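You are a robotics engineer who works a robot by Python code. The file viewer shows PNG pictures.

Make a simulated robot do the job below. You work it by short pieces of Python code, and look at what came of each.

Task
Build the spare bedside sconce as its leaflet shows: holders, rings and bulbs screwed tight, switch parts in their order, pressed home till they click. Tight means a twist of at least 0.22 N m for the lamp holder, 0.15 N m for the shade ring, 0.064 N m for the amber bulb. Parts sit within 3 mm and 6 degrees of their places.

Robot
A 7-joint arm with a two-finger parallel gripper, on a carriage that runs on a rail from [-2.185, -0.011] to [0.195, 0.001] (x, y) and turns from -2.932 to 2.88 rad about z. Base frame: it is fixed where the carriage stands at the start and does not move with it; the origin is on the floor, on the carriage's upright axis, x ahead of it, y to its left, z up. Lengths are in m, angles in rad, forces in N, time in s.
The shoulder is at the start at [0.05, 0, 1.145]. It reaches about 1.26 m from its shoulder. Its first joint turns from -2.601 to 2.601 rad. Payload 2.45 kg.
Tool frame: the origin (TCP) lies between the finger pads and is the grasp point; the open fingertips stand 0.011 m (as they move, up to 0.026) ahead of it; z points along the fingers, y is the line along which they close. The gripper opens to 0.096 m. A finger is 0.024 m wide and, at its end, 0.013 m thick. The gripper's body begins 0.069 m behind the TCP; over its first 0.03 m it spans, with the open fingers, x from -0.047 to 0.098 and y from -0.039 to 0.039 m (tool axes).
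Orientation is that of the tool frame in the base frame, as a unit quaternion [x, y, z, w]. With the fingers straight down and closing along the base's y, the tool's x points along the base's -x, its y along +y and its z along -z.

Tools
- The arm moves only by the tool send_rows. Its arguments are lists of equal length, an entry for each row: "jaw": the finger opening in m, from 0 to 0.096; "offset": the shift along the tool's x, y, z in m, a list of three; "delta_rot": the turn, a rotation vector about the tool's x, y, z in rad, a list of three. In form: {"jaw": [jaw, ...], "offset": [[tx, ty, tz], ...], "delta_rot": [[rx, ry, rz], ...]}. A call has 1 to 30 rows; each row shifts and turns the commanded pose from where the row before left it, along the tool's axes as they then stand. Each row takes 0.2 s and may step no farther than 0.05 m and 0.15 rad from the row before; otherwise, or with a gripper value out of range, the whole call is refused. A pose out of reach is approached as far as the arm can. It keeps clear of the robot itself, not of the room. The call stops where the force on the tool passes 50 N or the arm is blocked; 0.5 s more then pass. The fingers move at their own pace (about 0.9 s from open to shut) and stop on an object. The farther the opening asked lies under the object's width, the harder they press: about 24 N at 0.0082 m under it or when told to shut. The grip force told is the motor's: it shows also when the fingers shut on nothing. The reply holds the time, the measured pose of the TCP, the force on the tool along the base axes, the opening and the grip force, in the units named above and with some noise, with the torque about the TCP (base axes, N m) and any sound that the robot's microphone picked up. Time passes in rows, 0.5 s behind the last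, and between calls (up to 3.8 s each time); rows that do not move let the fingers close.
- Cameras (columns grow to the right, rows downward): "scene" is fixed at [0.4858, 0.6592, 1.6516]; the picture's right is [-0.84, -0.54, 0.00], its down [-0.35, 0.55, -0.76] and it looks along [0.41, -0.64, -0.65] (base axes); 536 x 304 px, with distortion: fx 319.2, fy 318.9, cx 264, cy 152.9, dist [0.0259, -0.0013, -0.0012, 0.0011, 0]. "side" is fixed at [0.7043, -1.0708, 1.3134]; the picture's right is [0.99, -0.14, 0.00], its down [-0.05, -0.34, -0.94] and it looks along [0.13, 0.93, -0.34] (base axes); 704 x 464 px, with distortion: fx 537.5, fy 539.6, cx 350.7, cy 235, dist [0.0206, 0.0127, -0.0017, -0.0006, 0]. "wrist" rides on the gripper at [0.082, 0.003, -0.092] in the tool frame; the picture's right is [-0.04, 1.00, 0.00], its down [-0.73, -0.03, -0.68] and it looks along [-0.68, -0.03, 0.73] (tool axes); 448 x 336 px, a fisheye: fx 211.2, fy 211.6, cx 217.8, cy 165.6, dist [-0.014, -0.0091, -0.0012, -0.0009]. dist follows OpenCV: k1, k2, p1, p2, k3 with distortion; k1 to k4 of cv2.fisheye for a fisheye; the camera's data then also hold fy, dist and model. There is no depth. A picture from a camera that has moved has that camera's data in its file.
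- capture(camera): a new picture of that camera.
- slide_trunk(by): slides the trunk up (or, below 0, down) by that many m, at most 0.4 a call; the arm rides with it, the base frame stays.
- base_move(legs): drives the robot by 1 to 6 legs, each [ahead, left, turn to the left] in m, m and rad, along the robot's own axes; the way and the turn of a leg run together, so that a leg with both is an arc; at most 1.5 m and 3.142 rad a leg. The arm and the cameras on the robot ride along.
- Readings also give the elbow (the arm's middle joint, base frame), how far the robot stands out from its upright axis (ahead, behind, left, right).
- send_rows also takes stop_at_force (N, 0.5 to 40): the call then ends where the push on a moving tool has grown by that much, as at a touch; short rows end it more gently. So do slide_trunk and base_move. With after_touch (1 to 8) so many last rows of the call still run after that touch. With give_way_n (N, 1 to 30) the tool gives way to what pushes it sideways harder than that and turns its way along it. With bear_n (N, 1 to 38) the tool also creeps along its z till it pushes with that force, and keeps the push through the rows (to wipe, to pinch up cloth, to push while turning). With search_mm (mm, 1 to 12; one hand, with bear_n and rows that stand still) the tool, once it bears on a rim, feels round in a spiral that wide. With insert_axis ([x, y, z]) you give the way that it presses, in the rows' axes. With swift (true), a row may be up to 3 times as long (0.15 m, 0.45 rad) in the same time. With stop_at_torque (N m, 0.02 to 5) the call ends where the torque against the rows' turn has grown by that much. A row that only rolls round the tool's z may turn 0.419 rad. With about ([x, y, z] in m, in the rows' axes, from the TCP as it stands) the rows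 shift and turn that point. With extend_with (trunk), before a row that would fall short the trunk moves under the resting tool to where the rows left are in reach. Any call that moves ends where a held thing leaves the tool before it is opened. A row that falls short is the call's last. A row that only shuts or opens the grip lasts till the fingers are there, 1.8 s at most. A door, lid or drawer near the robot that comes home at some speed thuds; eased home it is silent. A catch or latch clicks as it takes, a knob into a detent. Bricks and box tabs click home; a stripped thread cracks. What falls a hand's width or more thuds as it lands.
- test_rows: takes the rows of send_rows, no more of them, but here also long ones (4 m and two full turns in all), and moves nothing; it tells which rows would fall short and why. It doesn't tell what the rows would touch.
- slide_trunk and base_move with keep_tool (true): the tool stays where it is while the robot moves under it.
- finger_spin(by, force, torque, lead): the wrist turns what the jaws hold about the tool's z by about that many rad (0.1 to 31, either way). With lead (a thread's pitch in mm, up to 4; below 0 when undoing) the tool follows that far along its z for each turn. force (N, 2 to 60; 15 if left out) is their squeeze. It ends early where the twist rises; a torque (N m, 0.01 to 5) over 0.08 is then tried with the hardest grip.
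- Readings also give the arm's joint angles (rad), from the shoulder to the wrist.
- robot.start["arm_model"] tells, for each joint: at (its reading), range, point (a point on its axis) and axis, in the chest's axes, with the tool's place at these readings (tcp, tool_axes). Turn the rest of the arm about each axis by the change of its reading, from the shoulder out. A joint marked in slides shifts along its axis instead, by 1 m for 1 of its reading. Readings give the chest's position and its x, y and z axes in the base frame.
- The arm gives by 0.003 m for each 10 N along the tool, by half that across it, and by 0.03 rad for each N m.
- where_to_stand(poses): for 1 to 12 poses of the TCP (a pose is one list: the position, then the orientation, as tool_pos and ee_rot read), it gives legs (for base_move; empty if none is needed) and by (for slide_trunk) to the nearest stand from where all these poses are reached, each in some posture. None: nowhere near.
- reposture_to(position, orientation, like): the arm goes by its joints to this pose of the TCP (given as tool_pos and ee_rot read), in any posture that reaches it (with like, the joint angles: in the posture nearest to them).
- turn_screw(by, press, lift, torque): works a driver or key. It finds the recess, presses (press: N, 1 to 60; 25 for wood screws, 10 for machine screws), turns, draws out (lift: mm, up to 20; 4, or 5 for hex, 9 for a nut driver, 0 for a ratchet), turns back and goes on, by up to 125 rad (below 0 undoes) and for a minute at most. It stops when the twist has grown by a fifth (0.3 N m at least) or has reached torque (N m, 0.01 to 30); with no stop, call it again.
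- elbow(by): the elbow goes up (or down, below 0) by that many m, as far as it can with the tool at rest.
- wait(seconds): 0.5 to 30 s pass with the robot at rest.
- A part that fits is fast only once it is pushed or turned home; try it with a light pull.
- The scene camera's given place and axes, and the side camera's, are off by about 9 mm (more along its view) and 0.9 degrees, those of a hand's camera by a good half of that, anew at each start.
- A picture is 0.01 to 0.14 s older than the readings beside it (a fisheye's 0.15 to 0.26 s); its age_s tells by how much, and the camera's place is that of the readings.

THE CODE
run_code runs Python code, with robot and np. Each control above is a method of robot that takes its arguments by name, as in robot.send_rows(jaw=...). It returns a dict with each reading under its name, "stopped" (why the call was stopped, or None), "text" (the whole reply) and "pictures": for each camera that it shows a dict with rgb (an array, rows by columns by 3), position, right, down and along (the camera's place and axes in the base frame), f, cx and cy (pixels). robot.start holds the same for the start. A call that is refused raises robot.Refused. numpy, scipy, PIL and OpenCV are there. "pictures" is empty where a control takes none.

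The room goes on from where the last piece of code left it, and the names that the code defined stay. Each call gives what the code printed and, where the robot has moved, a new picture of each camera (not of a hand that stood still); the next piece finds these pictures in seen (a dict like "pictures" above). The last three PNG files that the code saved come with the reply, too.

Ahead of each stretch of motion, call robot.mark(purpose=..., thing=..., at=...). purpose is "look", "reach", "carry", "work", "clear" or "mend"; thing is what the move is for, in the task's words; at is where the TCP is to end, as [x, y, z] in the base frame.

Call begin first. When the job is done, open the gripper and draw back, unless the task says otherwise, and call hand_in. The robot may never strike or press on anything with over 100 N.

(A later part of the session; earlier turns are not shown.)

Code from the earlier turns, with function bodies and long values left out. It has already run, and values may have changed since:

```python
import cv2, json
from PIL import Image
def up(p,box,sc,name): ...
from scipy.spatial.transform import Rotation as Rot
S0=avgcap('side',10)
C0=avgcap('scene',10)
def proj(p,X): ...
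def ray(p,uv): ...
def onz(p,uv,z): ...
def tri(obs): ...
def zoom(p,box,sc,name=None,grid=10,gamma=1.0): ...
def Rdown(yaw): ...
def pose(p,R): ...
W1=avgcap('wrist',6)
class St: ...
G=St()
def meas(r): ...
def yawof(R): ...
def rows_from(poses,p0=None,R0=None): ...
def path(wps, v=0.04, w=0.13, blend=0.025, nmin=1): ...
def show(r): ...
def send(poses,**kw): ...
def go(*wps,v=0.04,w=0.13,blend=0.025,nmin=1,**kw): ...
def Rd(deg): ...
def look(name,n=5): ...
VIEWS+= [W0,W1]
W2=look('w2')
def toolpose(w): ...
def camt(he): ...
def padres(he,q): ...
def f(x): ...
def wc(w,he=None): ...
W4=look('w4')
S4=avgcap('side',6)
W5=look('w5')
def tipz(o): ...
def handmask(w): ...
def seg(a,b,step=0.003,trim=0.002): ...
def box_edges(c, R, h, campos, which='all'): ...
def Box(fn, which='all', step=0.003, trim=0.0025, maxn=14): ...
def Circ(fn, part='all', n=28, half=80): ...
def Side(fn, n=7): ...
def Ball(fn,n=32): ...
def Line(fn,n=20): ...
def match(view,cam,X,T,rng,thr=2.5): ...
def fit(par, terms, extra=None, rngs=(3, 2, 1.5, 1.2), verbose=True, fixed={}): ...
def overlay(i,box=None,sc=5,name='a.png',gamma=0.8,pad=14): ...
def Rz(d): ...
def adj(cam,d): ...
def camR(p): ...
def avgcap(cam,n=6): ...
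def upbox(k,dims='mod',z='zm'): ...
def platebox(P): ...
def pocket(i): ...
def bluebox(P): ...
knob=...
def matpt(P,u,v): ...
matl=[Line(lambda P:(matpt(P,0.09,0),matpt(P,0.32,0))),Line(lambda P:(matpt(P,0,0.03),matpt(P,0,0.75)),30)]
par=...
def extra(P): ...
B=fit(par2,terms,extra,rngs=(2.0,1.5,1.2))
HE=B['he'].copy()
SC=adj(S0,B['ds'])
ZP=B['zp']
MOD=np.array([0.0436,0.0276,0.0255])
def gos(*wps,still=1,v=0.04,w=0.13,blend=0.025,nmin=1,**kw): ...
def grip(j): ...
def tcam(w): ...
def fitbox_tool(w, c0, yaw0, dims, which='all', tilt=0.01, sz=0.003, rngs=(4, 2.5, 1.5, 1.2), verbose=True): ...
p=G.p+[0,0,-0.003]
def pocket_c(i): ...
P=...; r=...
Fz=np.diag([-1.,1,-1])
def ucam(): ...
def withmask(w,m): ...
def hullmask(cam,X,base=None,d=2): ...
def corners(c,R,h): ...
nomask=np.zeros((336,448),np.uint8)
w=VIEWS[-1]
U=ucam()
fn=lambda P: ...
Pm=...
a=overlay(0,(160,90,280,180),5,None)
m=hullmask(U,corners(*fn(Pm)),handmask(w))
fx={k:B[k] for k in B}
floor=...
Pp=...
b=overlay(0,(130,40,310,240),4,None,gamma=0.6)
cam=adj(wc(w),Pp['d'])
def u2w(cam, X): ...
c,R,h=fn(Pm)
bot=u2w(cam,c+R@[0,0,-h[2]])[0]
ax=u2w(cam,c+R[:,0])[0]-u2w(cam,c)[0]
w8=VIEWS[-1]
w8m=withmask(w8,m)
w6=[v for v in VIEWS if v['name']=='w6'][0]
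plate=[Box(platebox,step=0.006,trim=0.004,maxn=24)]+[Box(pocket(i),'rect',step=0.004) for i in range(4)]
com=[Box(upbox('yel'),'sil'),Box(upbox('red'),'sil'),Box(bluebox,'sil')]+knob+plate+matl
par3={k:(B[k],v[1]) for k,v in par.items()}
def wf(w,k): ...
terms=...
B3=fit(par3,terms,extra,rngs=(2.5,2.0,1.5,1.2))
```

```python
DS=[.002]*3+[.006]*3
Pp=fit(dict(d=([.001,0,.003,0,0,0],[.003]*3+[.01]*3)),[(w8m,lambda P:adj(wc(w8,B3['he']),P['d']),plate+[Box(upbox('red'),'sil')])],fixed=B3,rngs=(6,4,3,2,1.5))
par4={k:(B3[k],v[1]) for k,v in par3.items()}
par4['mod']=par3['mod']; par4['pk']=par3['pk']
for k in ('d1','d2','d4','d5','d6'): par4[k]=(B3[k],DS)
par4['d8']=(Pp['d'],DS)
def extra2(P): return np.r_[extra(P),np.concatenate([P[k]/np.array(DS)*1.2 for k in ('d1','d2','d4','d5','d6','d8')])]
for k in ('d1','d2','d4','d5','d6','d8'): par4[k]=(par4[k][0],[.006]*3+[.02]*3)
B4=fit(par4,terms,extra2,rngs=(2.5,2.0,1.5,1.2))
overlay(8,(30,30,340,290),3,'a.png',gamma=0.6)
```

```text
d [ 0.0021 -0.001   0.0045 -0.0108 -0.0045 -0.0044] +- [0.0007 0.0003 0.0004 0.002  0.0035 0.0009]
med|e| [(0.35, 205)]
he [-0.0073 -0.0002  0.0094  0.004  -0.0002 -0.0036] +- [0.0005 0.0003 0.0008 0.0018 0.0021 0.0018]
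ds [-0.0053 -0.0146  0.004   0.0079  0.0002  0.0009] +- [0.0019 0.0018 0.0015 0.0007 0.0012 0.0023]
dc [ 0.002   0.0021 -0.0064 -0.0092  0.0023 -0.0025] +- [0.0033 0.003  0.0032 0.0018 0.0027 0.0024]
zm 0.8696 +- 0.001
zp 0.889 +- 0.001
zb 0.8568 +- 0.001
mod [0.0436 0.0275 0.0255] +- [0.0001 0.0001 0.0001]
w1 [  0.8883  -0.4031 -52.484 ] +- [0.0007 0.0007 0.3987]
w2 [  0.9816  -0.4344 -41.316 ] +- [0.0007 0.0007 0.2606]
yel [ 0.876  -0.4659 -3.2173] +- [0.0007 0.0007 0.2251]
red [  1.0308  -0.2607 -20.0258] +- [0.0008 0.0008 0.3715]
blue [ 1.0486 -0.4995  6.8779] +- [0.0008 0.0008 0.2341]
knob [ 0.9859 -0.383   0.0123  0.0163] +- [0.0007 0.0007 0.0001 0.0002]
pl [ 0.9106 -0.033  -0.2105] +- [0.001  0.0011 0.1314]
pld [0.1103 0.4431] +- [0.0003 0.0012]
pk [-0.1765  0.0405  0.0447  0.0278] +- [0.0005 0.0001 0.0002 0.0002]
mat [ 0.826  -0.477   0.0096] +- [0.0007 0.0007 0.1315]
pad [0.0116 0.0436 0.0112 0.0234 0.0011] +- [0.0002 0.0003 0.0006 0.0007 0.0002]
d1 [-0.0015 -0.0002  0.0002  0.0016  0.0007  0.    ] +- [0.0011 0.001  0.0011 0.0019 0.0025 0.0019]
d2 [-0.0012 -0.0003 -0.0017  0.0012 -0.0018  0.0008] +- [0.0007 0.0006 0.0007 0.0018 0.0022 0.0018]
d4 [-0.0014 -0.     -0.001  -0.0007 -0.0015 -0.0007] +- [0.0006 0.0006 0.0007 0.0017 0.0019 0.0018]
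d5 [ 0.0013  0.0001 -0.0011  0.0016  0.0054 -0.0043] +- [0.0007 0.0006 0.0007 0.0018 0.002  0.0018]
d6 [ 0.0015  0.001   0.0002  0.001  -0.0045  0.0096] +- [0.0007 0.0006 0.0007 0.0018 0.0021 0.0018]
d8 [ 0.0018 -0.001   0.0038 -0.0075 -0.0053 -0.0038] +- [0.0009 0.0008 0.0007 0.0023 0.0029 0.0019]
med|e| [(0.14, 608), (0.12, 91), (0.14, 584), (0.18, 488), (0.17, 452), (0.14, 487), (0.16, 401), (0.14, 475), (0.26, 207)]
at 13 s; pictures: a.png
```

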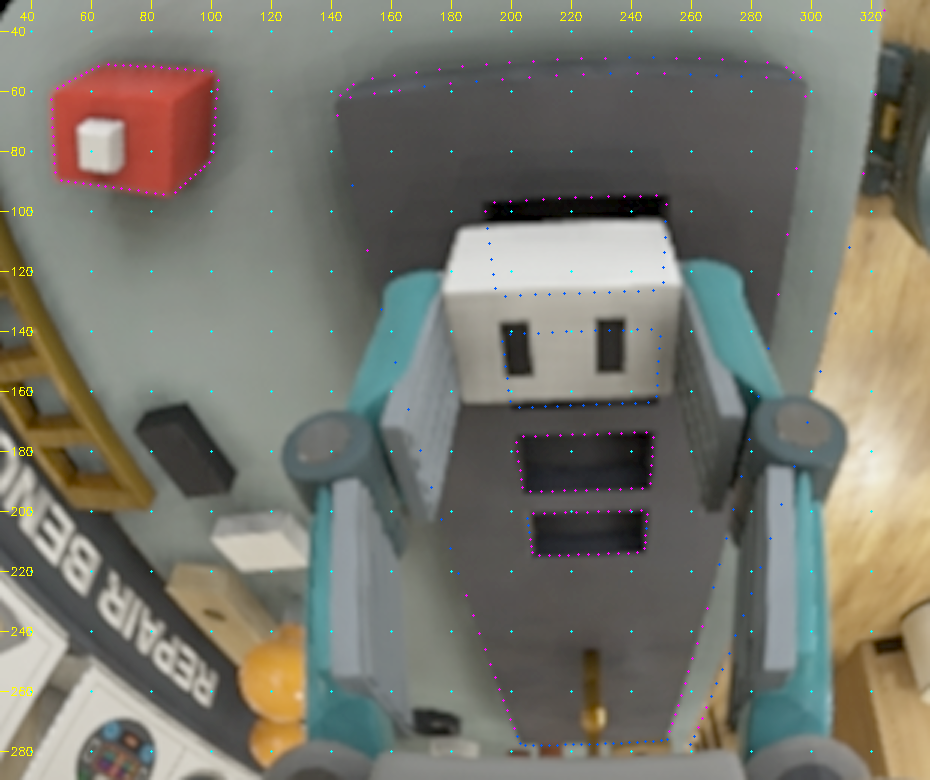

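```python
B=dict(B4); HE=B['he'].copy(); SC=adj(S0,B['ds']); CC=adj(C0,B['dc']); ZM=B['zm']; ZP=B['zp']; U=ucam()
MOD=np.array([.0440,.0278,.0258])
def heldbox(w,c0,dims,which='all',verbose=True,yaw0=90,rngs=(3,2,1.5,1.2)):
    U=ucam()
    fn=lambda P:(P['c'],Rz(P['yaw'])@Rot.from_rotvec([P['t'][0],P['t'][1],0]).as_matrix(),np.array(dims)/2)
    P=fit(dict(c=(c0,.003),yaw=(yaw0,.7),t=([0,0],[.015,.003])),[(withmask(w,nomask),lambda P:U,[Box(fn,which)])],rngs=rngs,verbose=verbose)
    return fn(P)
def locate(w,shapes,mask=None,d0=np.zeros(6),rngs=(6,4,3,2,1.5,1.2),verbose=True):
    v=w if mask is None else withmask(w,mask)
    P=fit(dict(d=(d0,[.003]*3+[.008]*3)),[(v,lambda P:adj(wc(w),P['d']),shapes)],fixed=B,rngs=rngs,verbose=verbose)
    w['d']=P['d']; w['cam']=adj(wc(w),P['d']); return w['cam']
def rel(cam,c,R,h,target):
    o=u2w(cam,c)[0]; bot=u2w(cam,c-R[:,2]*h[2])[0]; ax=u2w(cam,c+R[:,0])[0]-o; up_=u2w(cam,c+R[:,2])[0]-o
    yaw=(np.degrees(np.arctan2(ax[1],ax[0]))+90)%180-90
    print('bottom-target mm',np.round((bot-target)*1e3,1),'yaw %.2f'%yaw,'up',up_,'tcp',u2w(cam,np.zeros(3))[0]); return bot-target,yaw,up_
c,R,h=heldbox(w8,[0,0,-.028],MOD); cam=adj(wc(w8),B['d8'])
e,yw,upv=rel(cam,c,R,h,pocket_c(0))
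t=G.p-e+[0,0,0.003]; print(t)
r=gos((t,Rot.from_euler('z',B['pl'][2]-yw,degrees=True)*G.R),v=0.01,still=1)
w=look('w9'); c,R,h=heldbox(w,c,MOD); m=hullmask(U,corners(c,R,h),handmask(w),d=1)
cam=locate(w,plate+[Box(upbox('red'),'sil')],m,B['d8']); e,yw,upv=rel(cam,c,R,h,pocket_c(0)); overlay(0,(130,50,310,240),5,'a.png',gamma=0.6)
```

```text
c [-0.0005  0.0001 -0.0272] +- [0.0002 0.0001 0.0003]
yaw 90.0144 +- 0.2839
t [ 0.0235 -0.0001] +- [0.0051 0.0029]
med|e| [(0.17, 70)]
bottom-target mm [ 3.4 -3.5 20.2] yaw -0.47 up [-0.0001  0.0297  0.9996] tcp [ 0.9135 -0.2118  0.9494]
[ 0.9094 -0.2055  0.9283]
t 14.2 pos [ 0.9084 -0.2067  0.9312] yaw 89.7 z [-0.0014  0.0014 -1.    ] F [1.1, -1.0, 2.5] T [0.02, -0.11, -0.01] open 0.0443 grip 21.7 stop: None
   > joints allow a turn about the tool's z of: [4.887, -1.047]
c [-0.0006  0.0001 -0.0271] +- [0.0002 0.0001 0.0003]
yaw 89.9525 +- 0.2878
t [ 0.0271 -0.0002] +- [0.0052 0.0029]
med|e| [(0.21, 69)]
d [ 0.0013  0.0017  0.0009 -0.0004 -0.0007  0.0013] +- [0.0006 0.0002 0.0003 0.0016 0.0032 0.0009]
med|e| [(0.24, 192)]
bottom-target mm [-1.4  3.8  2.9] yaw -0.33 up [0.0027 0.0248 0.9997] tcp [ 0.9087 -0.2047  0.9319]
at 14 s; pictures: scene, wrist, side, a.png
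```

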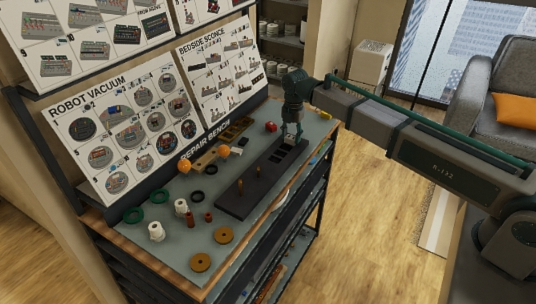

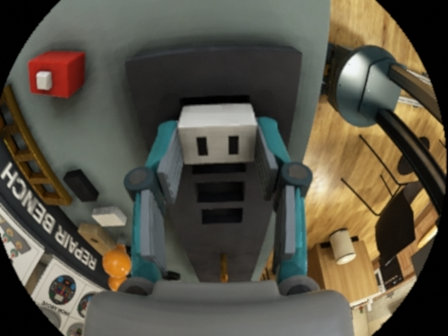

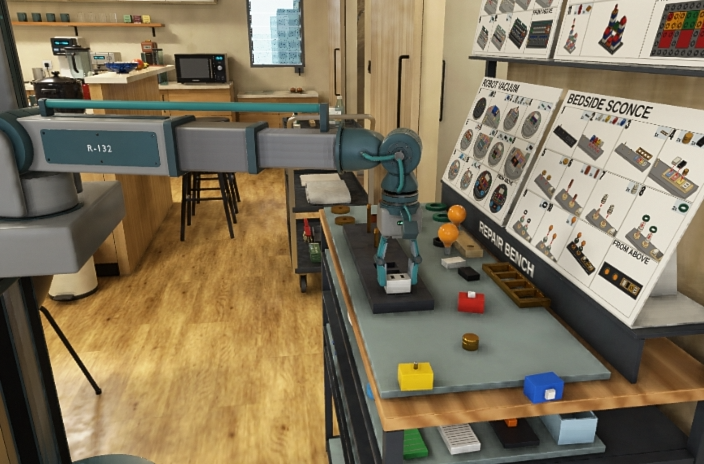

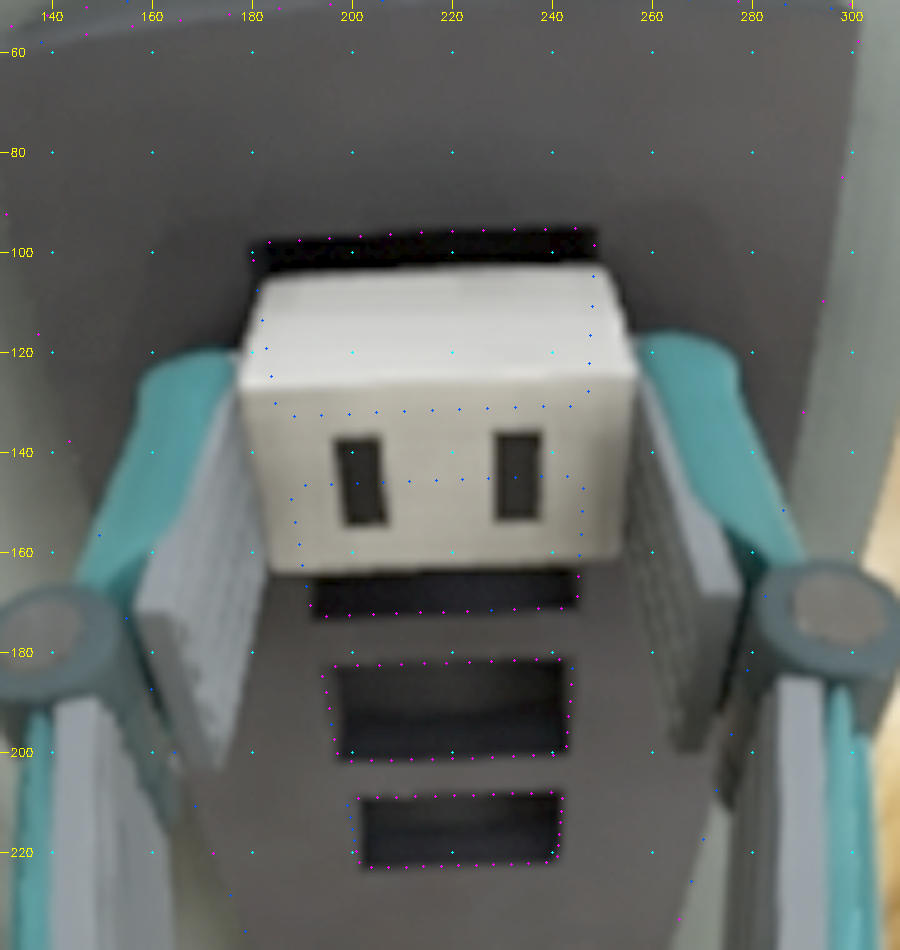

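```python
t=G.p+[0.0011,-0.0047,0.002]
r=send([(G.p+[0.0003,-0.001,0.002],G.R,G.jaw),(t,G.R,G.jaw),(t,G.R,G.jaw),(t,G.R,G.jaw)])
w=look('w10'); c,R,h=heldbox(w,c,MOD,verbose=False); m=hullmask(U,corners(c,R,h),handmask(w),d=1)
cam=locate(w,plate+[Box(upbox('red'),'sil')],m); e,yw,upv=rel(cam,c,R,h,pocket_c(0)); overlay(0,(150,80,290,190),6,'a.png',gamma=0.6); print(G.p,toolpose(w)[0])
```

```text
t 15.1 pos [ 0.9104 -0.2115  0.9304] yaw 89.8 z [-0.0057  0.0028 -1.    ] F [-0.3, -0.4, -0.8] T [0.04, 0.02, 0.01] open 0.0443 grip 22.0 stop: None
   > mean force: [0.14, -0.21, 0.32]
   > joints allow a turn about the tool's z of: [4.887, -1.047]
d [-0.0012  0.0032  0.0002  0.0012 -0.0015 -0.0008] +- [0.0006 0.0002 0.0003 0.0016 0.0032 0.0009]
med|e| [(0.22, 199)]
bottom-target mm [-1.   1.4  1.3] yaw -0.50 up [0.0052 0.0227 0.9997] tcp [ 0.9092 -0.207   0.93  ]
[ 0.9105 -0.2102  0.9303] [ 0.9103 -0.2103  0.9297]
at 15 s; pictures: scene, wrist, side, a.png
```

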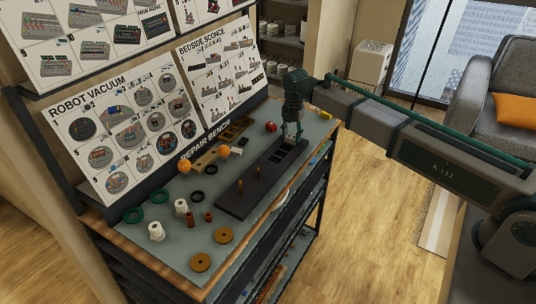

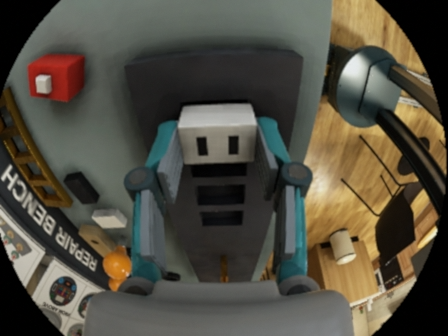

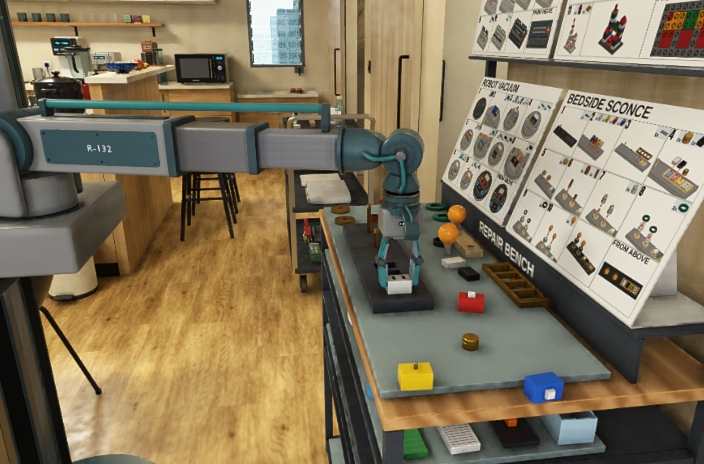

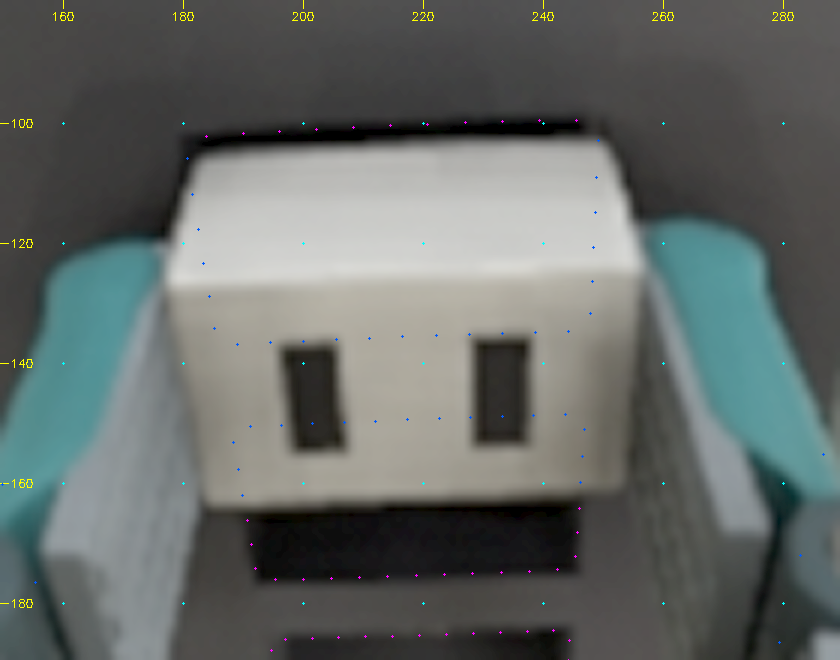

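```python
S=avgcap('side',8)
X=u2w(cam,c)[0]
fn=lambda P:(P['c'],Rz(-0.5),MOD/2)
P=fit(dict(c=(X,[.002,.0005,.003])),[(S,lambda P:SC,[Box(fn)])],rngs=(2,1.5,1.2)); print(X, P['c'][2]-MOD[2]/2-ZP)
overlay(0,(375,255,425,305),14,'a.png',gamma=0.6)
for q in G.log[-6:]: print(q[0],q[2]['tool_pos'],q[2]['joint angles'],q[2]['chest position'])
```

```text
c [ 0.9097 -0.2077  0.902 ] +- [0.0002 0.0005 0.0003]
med|e| [(0.15, 86)]
[ 0.9091 -0.2077  0.9032] 4.824509112444364e-05
[ 0.9829 -0.4306  0.932 ] [0.9809, -0.4313, 0.9318] [0.525, 1.574, 0.197, 0.197, 0.002, -1.571, -1.442] [0.1903, 0.0009, 1.1457]
[ 0.9828 -0.4341  0.913 ] [0.9805, -0.436, 0.9139] [0.529, 1.553, 0.199, 0.199, 0.0, -1.553, -1.384] [0.1904, 0.0009, 1.1457]
[ 0.9828 -0.4341  0.91  ] [0.981, -0.4342, 0.9104] [0.529, 1.55, 0.199, 0.199, 0.0, -1.55, -1.382] [0.1904, 0.0009, 1.1457]
[ 0.9128 -0.209   0.9455] [0.9123, -0.2107, 0.9467] [0.302, 1.597, 0.122, 0.122, 0.0, -1.6, -1.871] [0.1904, 0.0009, 1.1457]
[ 0.9094 -0.2055  0.9283] [0.9084, -0.2067, 0.9312] [0.298, 1.574, 0.12, 0.12, 0.002, -1.576, -1.868] [0.1902, 0.0009, 1.1458]
[ 0.9105 -0.2102  0.9303] [0.9104, -0.2115, 0.9304] [0.304, 1.574, 0.122, 0.122, 0.002, -1.58, -1.873] [0.1904, 0.0009, 1.1457]
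at 15 s; pictures: a.png
```

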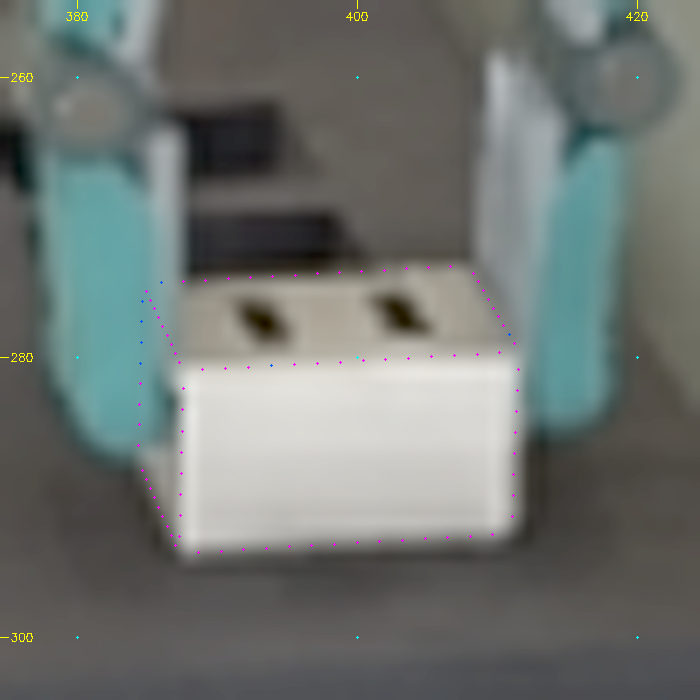

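```python
robot.mark(purpose='work',thing='white socket module',at=[0.911,-0.211,0.918])
r=send([(G.p+[0.0008,-0.0012,0],G.R,G.jaw)])
def press(n,search=None,rows=3,**kw):
    k=dict(bear_n=n,**kw)
    if search: k['search_mm']=search
    return send([(G.p,G.R,G.jaw)]*rows,**k)
r=press(20,3)
w=look('w11'); c,R,h=heldbox(w,c,MOD,'nobottom'); m=hullmask(U,corners(c,R,h),handmask(w),d=1)
cam=locate(w,plate+[Box(upbox('red'),'sil')],m); e,yw,upv=rel(cam,c,R,h,pocket_c(0)); overlay(0,(150,80,290,190),5,'a.png',gamma=0.6); print(G.p,toolpose(w)[0])
```

```text
t 15.8 pos [ 0.9101 -0.2121  0.9306] yaw 89.8 z [-0.0057  0.0028 -1.    ] F [0.2, 0.5, 0.9] T [0.01, -0.02, 0.0] open 0.0443 grip 22.1 stop: None
   > joints allow a turn about the tool's z of: [4.887, -1.047]
t 18.4 pos [ 0.9113 -0.2103  0.9191] yaw 89.7 z [-0.0028  0.     -1.    ] F [-3.0, 1.1, 3.3] T [-0.01, 0.01, -0.06] open 0.0443 grip 21.5 stop: stopped in row 3: it sank and bears again, or is held from two sides; the commanded pose is now the measured one
   > mean force: [-0.05, 0.98, 4.6]
   > joints allow a turn about the tool's z of: [4.887, -1.047]
   > the tool went since the first touch: [-0.0003, 0.0006, -0.0008]
   > heard: snap
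   > stopped in row 3: it sank and bears again, or is held from two sides; the commanded pose is now the measured one
c [ 0.0015  0.0004 -0.0293] +- [0.0003 0.0001 0.0004]
yaw 89.9331 +- 0.3248
t [ 0.0004 -0.0001] +- [0.0079 0.0029]
med|e| [(0.21, 53)]
d [ 0.0004  0.0012 -0.0012  0.003  -0.0025 -0.0006] +- [0.0005 0.0002 0.0003 0.0017 0.003  0.001 ]
med|e| [(0.23, 180)]
bottom-target mm [ -0.3   2.1 -13.6] yaw -0.33 up [-0.0002 -0.0012  1.    ] tcp [ 0.9101 -0.2089  0.9177]
[ 0.9113 -0.2103  0.9191] [ 0.9094 -0.2103  0.9187]
at 18 s; pictures: scene, wrist, side, a.png
```

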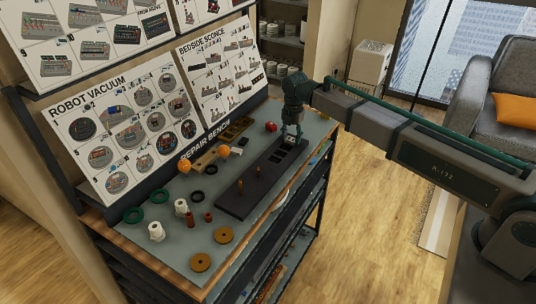

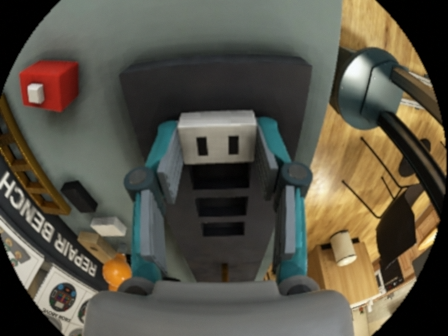

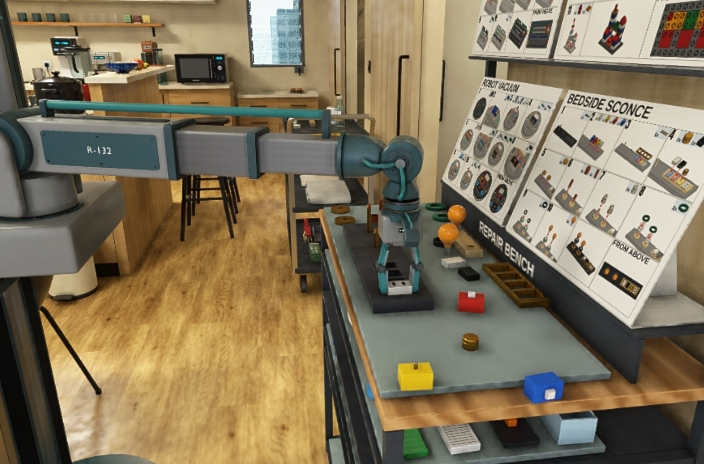

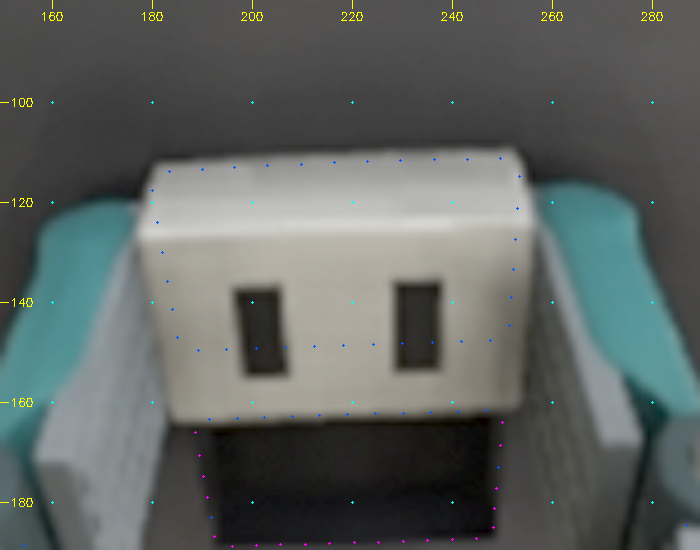

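```python
def pull(d=0.0025,f=6):
    z=G.R.apply([0,0,-1]); p=G.p.copy()
    return send([(p+z*d/2,G.R,G.jaw),(p+z*d,G.R,G.jaw),(p+z*d,G.R,G.jaw),(p+z*d,G.R,G.jaw)],stop_at_force=f)
r=pull()
```

```text
t 19.4 pos [ 0.9113 -0.2103  0.9192] yaw 89.7 z [-0.0014  0.0014 -1.    ] F [-2.2, 2.0, -4.2] T [-0.01, 0.01, -0.06] open 0.0443 grip 21.8 stop: None
   > mean force: [-2.26, 1.63, -4.09]
   > joints allow a turn about the tool's z of: [4.887, -1.047]
at 19 s; pictures: scene, wrist, side
```

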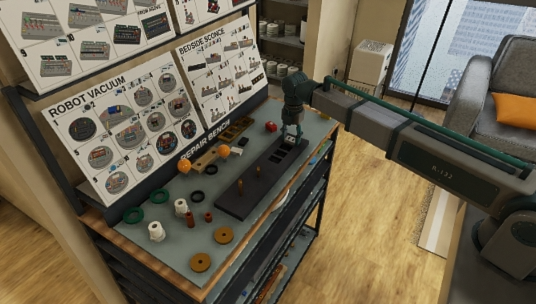

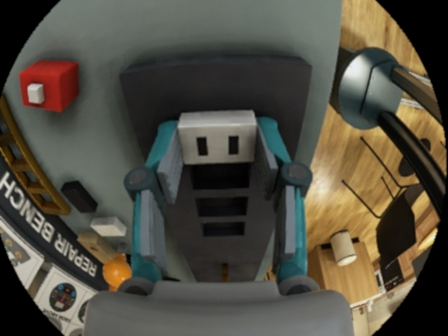

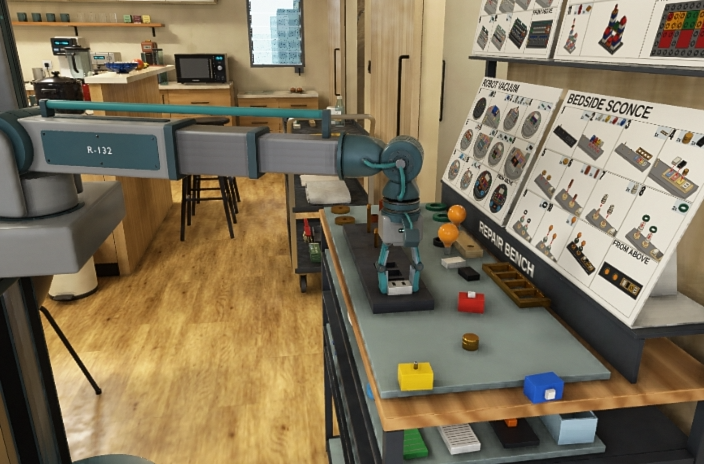

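```python
robot.mark(purpose='clear',thing='white socket module',at=list(G.p+[0,0,0.03]))
r=grip(0.058)
robot.mark(purpose='reach',thing='yellow dimmer module',at=[0.876,-0.466,0.911])
r=gos((G.p+[0,0,0.035],),([0.880,-0.45,0.95],Rd(86.8)),([0.8765,-0.466,0.932],),still=1)
def objbox(w,x,y,z,yaw,dims,which='all',rngs=(6,4,2.5,1.5,1.2),verbose=True,sz=0.002):
    # box on a level surface, in the picture's own (uncorrected) frame
    cam=wc(w); fn=lambda P:(P['c'],Rz(P['yaw']),np.array(dims)/2)
    P=fit(dict(c=([x,y,z],[.004,.004,sz]),yaw=(yaw,3.)),[(w,lambda P:cam,[Box(fn,which)])],rngs=rngs,verbose=verbose)
    p,R=toolpose(w); print('object - tcp',np.round((P['c']-p)*1e3,1),'yaw rel',P['yaw']-(yawof(R)-90)); return P['c']-p,P['yaw']-yawof(R)
w=look('y1'); d,dy=objbox(w,*B['yel'][:2],ZM+MOD[2]/2,B['yel'][2],MOD,'sil'); overlay(0); print(G.p,toolpose(w)[0])
```

```text
t 21.0 pos [ 0.9113 -0.2103  0.9192] yaw 89.7 z [-0.0028  0.     -1.    ] F [0.2, 0.6, 0.6] T [-0.05, 0.01, -0.02] open 0.058 grip 0.1 stop: None
   > mean force: [-0.06, 0.04, -0.14]
   > joints allow a turn about the tool's z of: [4.887, -1.047]
t 23.4 pos [ 0.8768 -0.4687  0.9322] yaw 86.8 z [ 0.0014 -0.0015 -1.    ] F [-0.5, 0.1, 0.5] T [-0.04, 0.01, 0.01] open 0.058 grip 0.1 stop: None
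   > joints allow a turn about the tool's z of: [5.061, -0.873]
c [ 0.8744 -0.4691  0.8811] +- [0.0001 0.0002 0.0003]
yaw -2.6383 +- 0.4325
med|e| [(0.2, 62)]
object - tcp [ -1.1  -0.1 -51. ] yaw rel 0.609970687950407
[ 0.8765 -0.466   0.932 ] [ 0.8755 -0.469   0.9321]
at 23 s; pictures: scene, wrist, side, a.png
```

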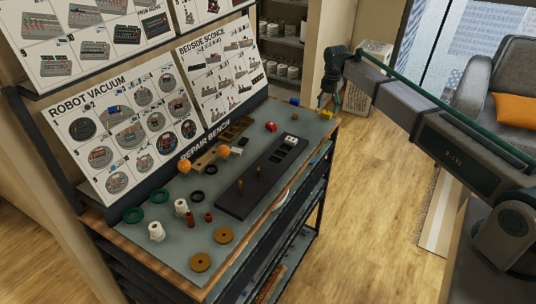

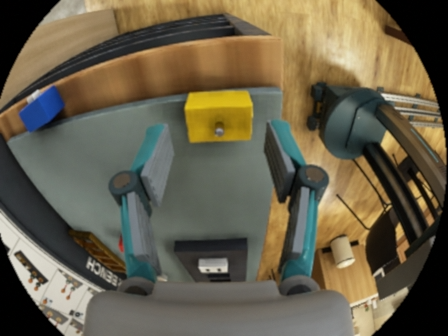

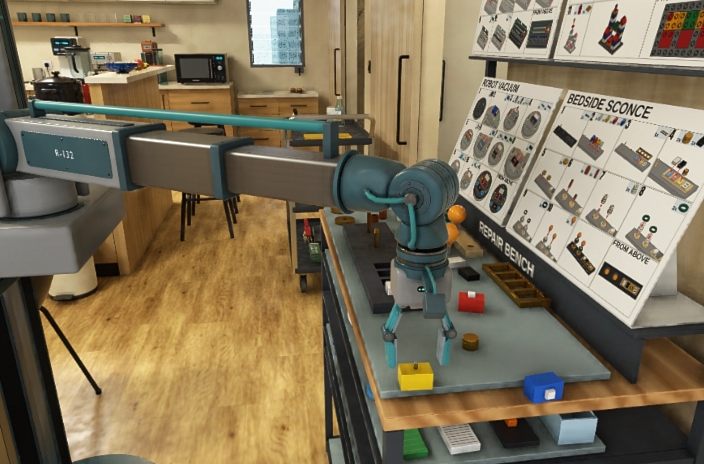

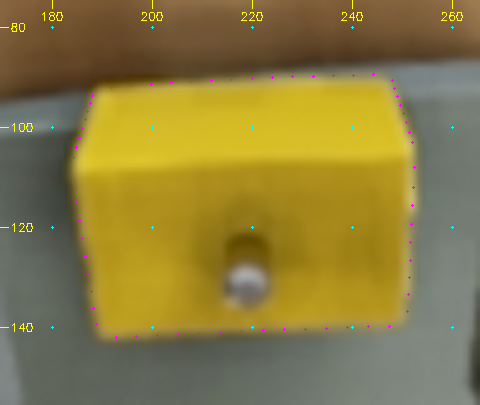

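```python
def down_grip(t,R,j,v=0.015):
    ps=path([(t,R,G.jaw)],v=v); return send(ps+[(ps[-1][0],ps[-1][1],j)])
def RZ(d): return Rot.from_euler('z',d,degrees=True)
def synced():
    # my copy of the commanded pose drifts against the readings; tell the offset
    return meas(G.last)[0]-G.p
r=down_grip(G.p+d+[0,0,0.0283],RZ(dy+90)*G.R,0.034)
assert 0.041<r['opening']<0.047
off=synced(); print('off',off)
t=pocket_c(1)+[0,0,0.0415+0.007]-[0,-0.0015,0]
robot.mark(purpose='carry',thing='yellow dimmer module',at=list(pocket_c(1)+[0,0,0.03]))
r=gos((G.p+[0,0,0.05],),(t+[0,0,0.035],Rd(90)),(t,),v=0.04,blend=0.02,still=2)
w=look('y2'); c,R,h=heldbox(w,[0,0,-.028],MOD,'sil'); m=hullmask(U,corners(c,R,h),handmask(w),d=1)
def seated(i): return lambda P:(pocket(i)(P)[0]+[0,0,0.001-0.012+MOD[2]/2],Rz(P['pl'][2]),MOD/2)
def wmask(w,fns,base):
    cam=wc(w)
    for f in fns: base=hullmask(cam,corners(*f(B)),base,d=3)
    return base
m=wmask(w,[seated(0)],m)
cam=locate(w,plate+[Box(upbox('red'),'sil')],m); e,yw,upv=rel(cam,c,R,h,pocket_c(1)); overlay(0,(130,30,310,230),4,'a.png',gamma=0.6); print(G.p,toolpose(w)[0])
```

```text
t 25.0 pos [ 0.8767 -0.4679  0.9079] yaw 87.2 z [ 0.0028 -0.0029 -1.    ] F [-0.2, 0.2, -0.2] T [-0.01, 0.0, 0.02] open 0.0441 grip 21.5 stop: None
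   > joints allow a turn about the tool's z of: [5.061, -0.698]
off [ 0.0013 -0.0018 -0.0014]
t 27.7 pos [ 0.911  -0.1679  0.9372] yaw 89.7 z [ 0.      0.0028 -1.    ] F [0.2, 0.4, 0.0] T [0.01, -0.04, -0.01] open 0.0441 grip 21.4 stop: None
   > mean force: [0.18, -0.03, -0.98]
   > joints allow a turn about the tool's z of: [4.712, -1.047]
c [ 0.0021  0.0002 -0.0256] +- [0.0002 0.0001 0.0003]
yaw 89.767 +- 0.3399
t [ 0.0081 -0.0002] +- [0.0132 0.0029]
med|e| [(0.18, 54)]
d [-0.0004  0.0017  0.0068  0.0004 -0.0017  0.0017] +- [0.0007 0.0003 0.0003 0.0015 0.0041 0.0008]
med|e| [(0.12, 93)]
bottom-target mm [-0.3  4.6 13.1] yaw -0.60 up [-0.001   0.0045  1.    ] tcp [ 0.91   -0.1664  0.9407]
[ 0.9101 -0.1674  0.9375] [ 0.9103 -0.1681  0.9339]
at 28 s; pictures: scene, wrist, side, a.png
```

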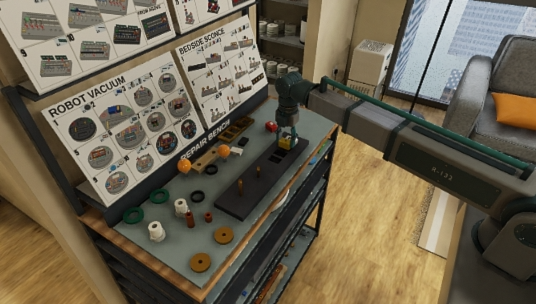

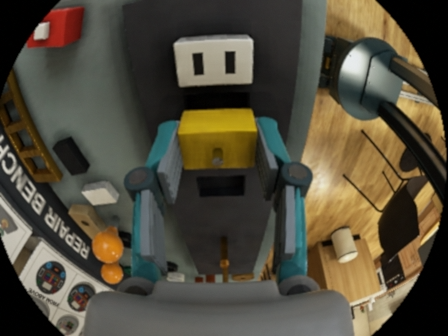

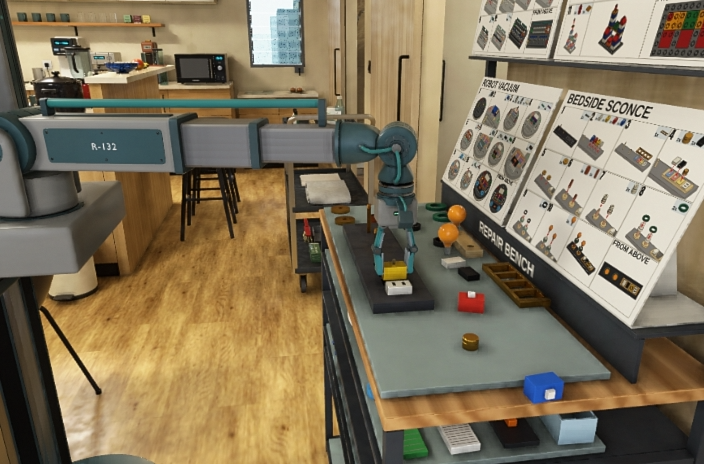

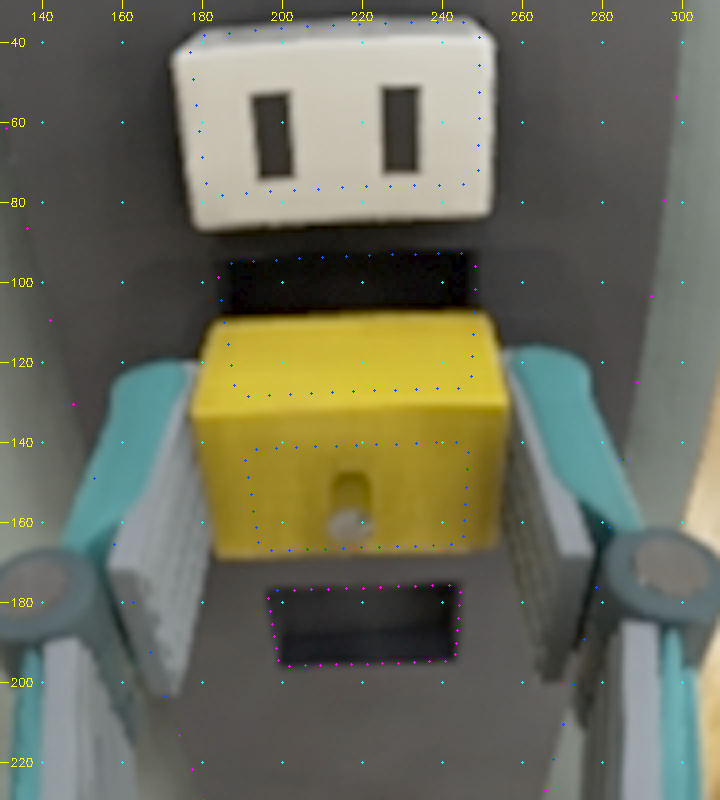

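```python
S=avgcap('side',6); print(S['age_s'],w['age_s'])
X=u2w(cam,c)[0]
fn=lambda P:(P['c'],Rz(-0.5),MOD/2)
vm=np.zeros(S['rgb'].shape[:2],np.uint8); vm[279:]=1
P=fit(dict(c=(X,[.002,.0005,.003])),[(withmask(S,vm),lambda P:SC,[Box(fn)])],rngs=(3,2,1.5,1.2)); print(X, P['c'][2]-MOD[2]/2-ZP)
overlay(0,(372,245,422,300),10,'a.png',gamma=0.7)
P=fit(dict(d=(w['d'],[.003]*3+[.008]*3),top=(0.903,.003)),[(withmask(w,hullmask(U,corners(c,R,h),handmask(w),d=1)),lambda P:adj(wc(w),P['d']),[Box(platebox,step=0.006,trim=0.004,maxn=24),Box(pocket(1),'rect'),Box(pocket(3),'rect'),Box(lambda P:(pocket(0)(P)[0]*[1,1,0]+[0,0,P['top']-.001],Rz(P['pl'][2]),MOD/2*[1,1,0]+[0,0,.001]),'rect')])],fixed=B)
print(G.last['text'])
```

```text
0.046 0.255
c [ 0.9107 -0.1643  0.9105] +- [0.0002 0.0005 0.0003]
med|e| [(0.13, 67)]
[ 0.9098 -0.1642  0.9151] 0.008505922972848579
d [-0.0003  0.0023  0.0073 -0.0019 -0.0025  0.0025] +- [0.0005 0.0002 0.0004 0.002  0.0043 0.0008]
top 0.9055 +- 0.0004
med|e| [(0.16, 138)]
time: 27.7
tool_pos: [0.911, -0.1679, 0.9372]
ee_rot: [-0.705, 0.709, 0.001, 0.001]
force: [0.2, 0.4, 0.0]
mean force: [0.18, -0.03, -0.98]
ft_torque: [0.01, -0.04, -0.01]
opening: 0.0441
gripper_force: 21.4
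joint angles: [0.246, 1.581, 0.115, 0.115, 0.003, -1.583, -1.813]
elbow: [0.8166, -0.1464, 1.1531]
joints allow a turn about the tool's z of: [4.712, -1.047]
trunk travel left (down, up): [-0.65, 0.06]
robot x, y, heading: [0.1895, -0.0008, 0.003]
stands out: [0.766, 2.586, 0.299, 0.276]
chest position: [0.1904, 0.0009, 1.1457]
chest axes: [[1.0, -0.0023, 0.0], [0.0023, 1.0, 0.0], [0.0, 0.0, 1.0]]
at 28 s; pictures: a.png
```

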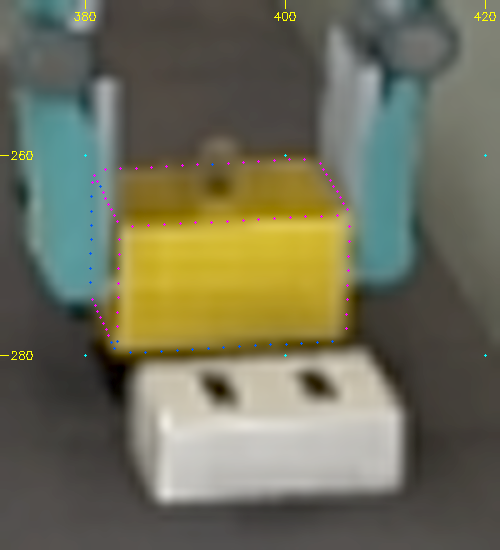

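```python
def path(wps,v=0.04,w=0.13,blend=0.025,nmin=1,soft=True):
    P=[G.p.copy()];Q=[G.R];J=[G.jaw]
    for wp in wps:
        wp=tuple(wp)+(None,)*(3-len(wp))
        P.append(np.array(wp[0],float)); Q.append(Q[-1] if wp[1] is None else wp[1]); J.append(J[-1] if wp[2] is None else wp[2])
    L=[max(np.linalg.norm(P[i+1]-P[i])/v,(Q[i].inv()*Q[i+1]).magnitude()/w,1e-6) for i in range(len(wps))]
    S=np.r_[0,np.cumsum(L)]; T=S[-1]
    def raw(s):
        i=int(min(max(np.searchsorted(S,s,side='right')-1,0),len(L)-1)); f=min(max((s-S[i])/L[i],0),1)
        return P[i]+f*(P[i+1]-P[i]), Q[i]*Rot.from_rotvec(f*(Q[i].inv()*Q[i+1]).as_rotvec())
    def at(s):
        p,R=raw(s)
        for i in range(1,len(S)-1):
            b=min(blend/v,L[i-1]/2,L[i]/2)
            if abs(s-S[i])<b:
                t=(s-S[i]+b)/(2*b); p=(1-t)**2*raw(S[i]-b)[0]+2*t*(1-t)*P[i]+t*t*raw(S[i]+b)[0]
        return p,R
    if T>2.6:
        head=[0.3,0.7]; tail=[0.7,0.45,0.25,0.12,0.04] if soft else [0.6,0.3]
        k=max(0,int(np.ceil(T-sum(head)-sum(tail)))); wts=np.array(head+[1]*k+tail)
    else:
        n=max(nmin,int(np.ceil(T*1.7+1))) if T>0.3 else nmin
        u=(np.arange(n)+0.5)/n; wts=np.sin(np.pi*u**0.8)+0.05
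    ss=np.cumsum(wts)/wts.sum()*T; res=[]
    for s in ss:
        p,R=at(s); i=int(min(max(np.searchsorted(S,s-1e-9,side='left')-1,0),len(L)-1)); res.append((p,R,J[i+1]))
    return res
def topface(i): return Box(lambda P:(pocket(i)(P)[0]*[1,1,0]+[0,0,0.9045-.001],Rz(P['pl'][2]),MOD/2*[1,1,0]+[0,0,.001]),'rect')
def modcheck(name,i,c0,which='sil',extra_shapes=[],yaw0=90):
    w=look(name); c,R,h=heldbox(w,c0,MOD,which,verbose=False,yaw0=yaw0); m=hullmask(U,corners(c,R,h),handmask(w),d=1)
    sh=[Box(platebox,step=0.006,trim=0.004,maxn=24)]+[Box(pocket(k),'rect',step=0.003) for k in range(i,4)]+[topface(k) for k in range(i)]+extra_shapes
    cam=locate(w,sh,m); e,yw,upv=rel(cam,c,R,h,pocket_c(i)); overlay(0,(130,30,310,230),4,'a.png',gamma=0.6); print('held',c,'cmd',G.p); return w,c,e,yw
r=gos((G.p+[0.0002,-0.0058,-0.006],RZ(0.3)*G.R),v=0.006,still=1)
w,c,e,yw=modcheck('y3',1,c)
```

```text
t 28.9 pos [ 0.9118 -0.1752  0.9315] yaw -269.8 z [-0.      0.0028 -1.    ] F [-0.3, 0.6, -0.2] T [-0.02, 0.01, 0.01] open 0.0441 grip 21.2 stop: None
   > joints allow a turn about the tool's z of: [4.712, -1.047]
d [-0.0011  0.003   0.0001  0.0022  0.0008 -0.0012] +- [0.0004 0.0002 0.0003 0.0015 0.0037 0.0008]
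med|e| [(0.23, 143)]
bottom-target mm [-0.2 -0.4  3.7] yaw 0.14 up [0.001  0.0069 1.    ] tcp [ 0.9102 -0.1715  0.9309]
held [ 0.0021  0.0002 -0.0252] cmd [ 0.9103 -0.1732  0.9315]
at 29 s; pictures: scene, wrist, side, a.png
```

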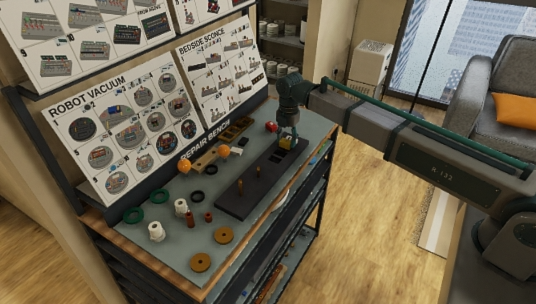

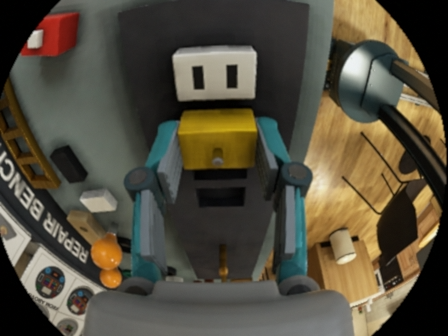

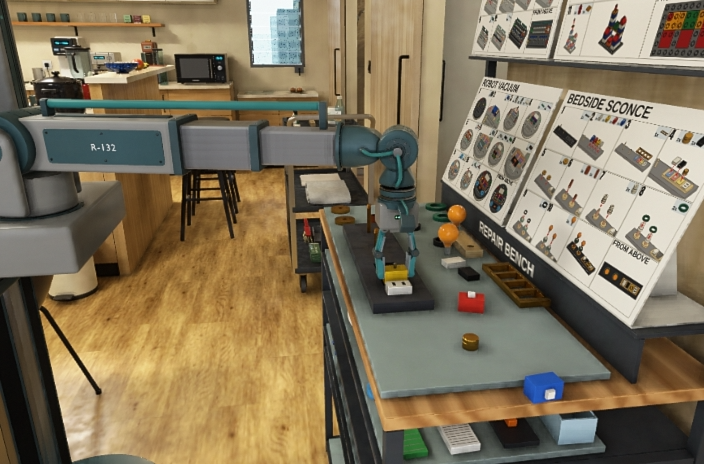

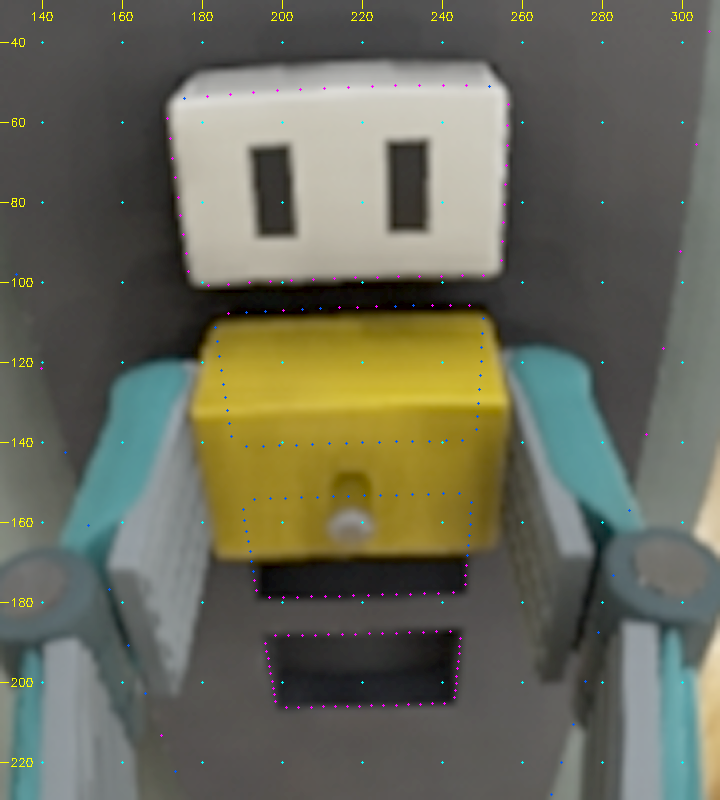

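```python
def yawof(R):
    y=R.apply([0,1,0]); return (np.degrees(np.arctan2(y[1],y[0]))-90+180)%360-180
robot.mark(purpose='work',thing='yellow dimmer module',at=[0.911,-0.173,0.916])
r=press(20,3)
if 'snap' in r['text'] or 'click' in r['text']: r=pull()
```

```text
t 34.3 pos [ 0.9107 -0.1742  0.9169] yaw 90.2 z [-0.      0.0028 -1.    ] F [-2.2, 0.8, 3.4] T [-0.04, 0.0, 0.01] open 0.0441 grip 21.4 stop: stopped in row 3: it sank and bears again, or is held from two sides; the commanded pose is now the measured one
   > mean force: [-0.23, 0.44, 7.3]
   > joints allow a turn about the tool's z of: [4.712, -1.047]
   > the tool went since the first touch: [-0.0006, 0.0022, -0.0108]
   > heard: snap
   > stopped in row 3: it sank and bears again, or is held from two sides; the commanded pose is now the measured one
t 35.3 pos [ 0.9107 -0.1742  0.9169] yaw 90.2 z [-0.0014  0.0042 -1.    ] F [-3.9, 1.3, -2.1] T [-0.02, -0.03, 0.0] open 0.0441 grip 21.3 stop: None
   > mean force: [-3.25, 0.49, -1.79]
   > joints allow a turn about the tool's z of: [4.712, -1.047]
at 35 s; pictures: scene, wrist, side
```

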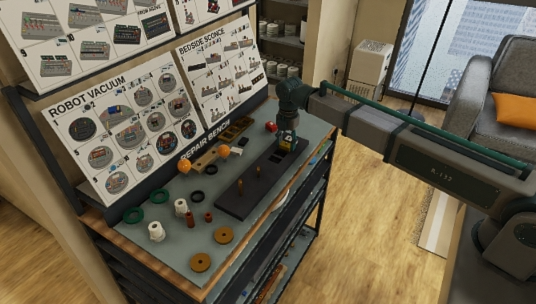

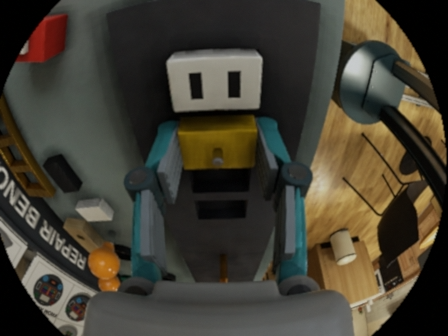

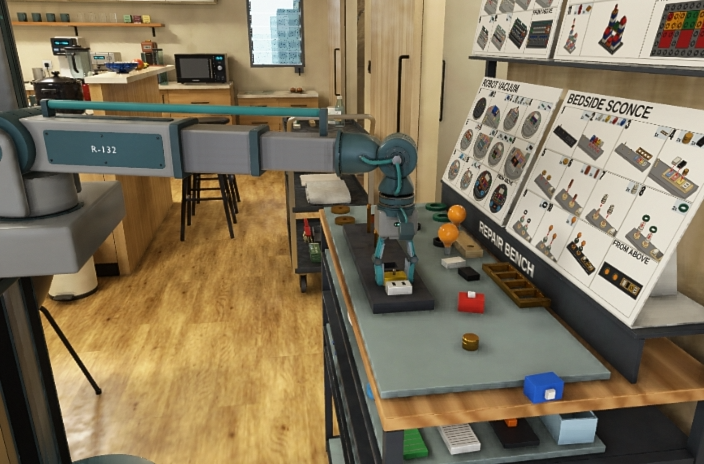

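```python
def release(j):
    return send([(G.p,G.R,j)])
robot.mark(purpose='clear',thing='yellow dimmer module',at=list(G.p+[0,0,0.035]))
r=release(0.058)
robot.mark(purpose='reach',thing='red switch module',at=[1.031,-0.261,0.911])
r=gos((G.p+[0,0,0.04],),([1.025,-0.256,0.958],Rd(70)),([1.031,-0.260,0.934],),still=0)
w=look('r1'); d,dy=objbox(w,*B['red'][:2],ZM+MOD[2]/2,B['red'][2],MOD,'sil'); overlay(0); print(G.p,toolpose(w)[0])
```

```text
t 36.1 pos [ 0.9117 -0.1737  0.919 ] yaw 90.2 z [-0.0014  0.0042 -1.    ] F [-0.1, 0.1, 0.8] T [-0.01, -0.01, 0.03] open 0.0581 grip 0.0 stop: None
   > mean force: [-1.42, 0.09, -0.84]
   > joints allow a turn about the tool's z of: [4.712, -1.047]
t 38.5 pos [ 1.0302 -0.2597  0.9327] yaw 70.0 z [-0.0011  0.0016 -1.    ] F [-0.3, -0.7, -0.7] T [0.02, 0.01, 0.04] open 0.0581 grip 0.1 stop: None
   > joints allow a turn about the tool's z of: [4.538, -1.396]
c [ 1.0312 -0.2617  0.8788] +- [0.0001 0.0002 0.0004]
yaw -19.3069 +- 0.442
med|e| [(0.3, 62)]
object - tcp [ -0.8  -2.7 -53.5] yaw rel 0.6841493167621593
[ 1.031 -0.26   0.934] [ 1.032  -0.2591  0.9323]
at 38 s; pictures: scene, wrist, side, a.png
```

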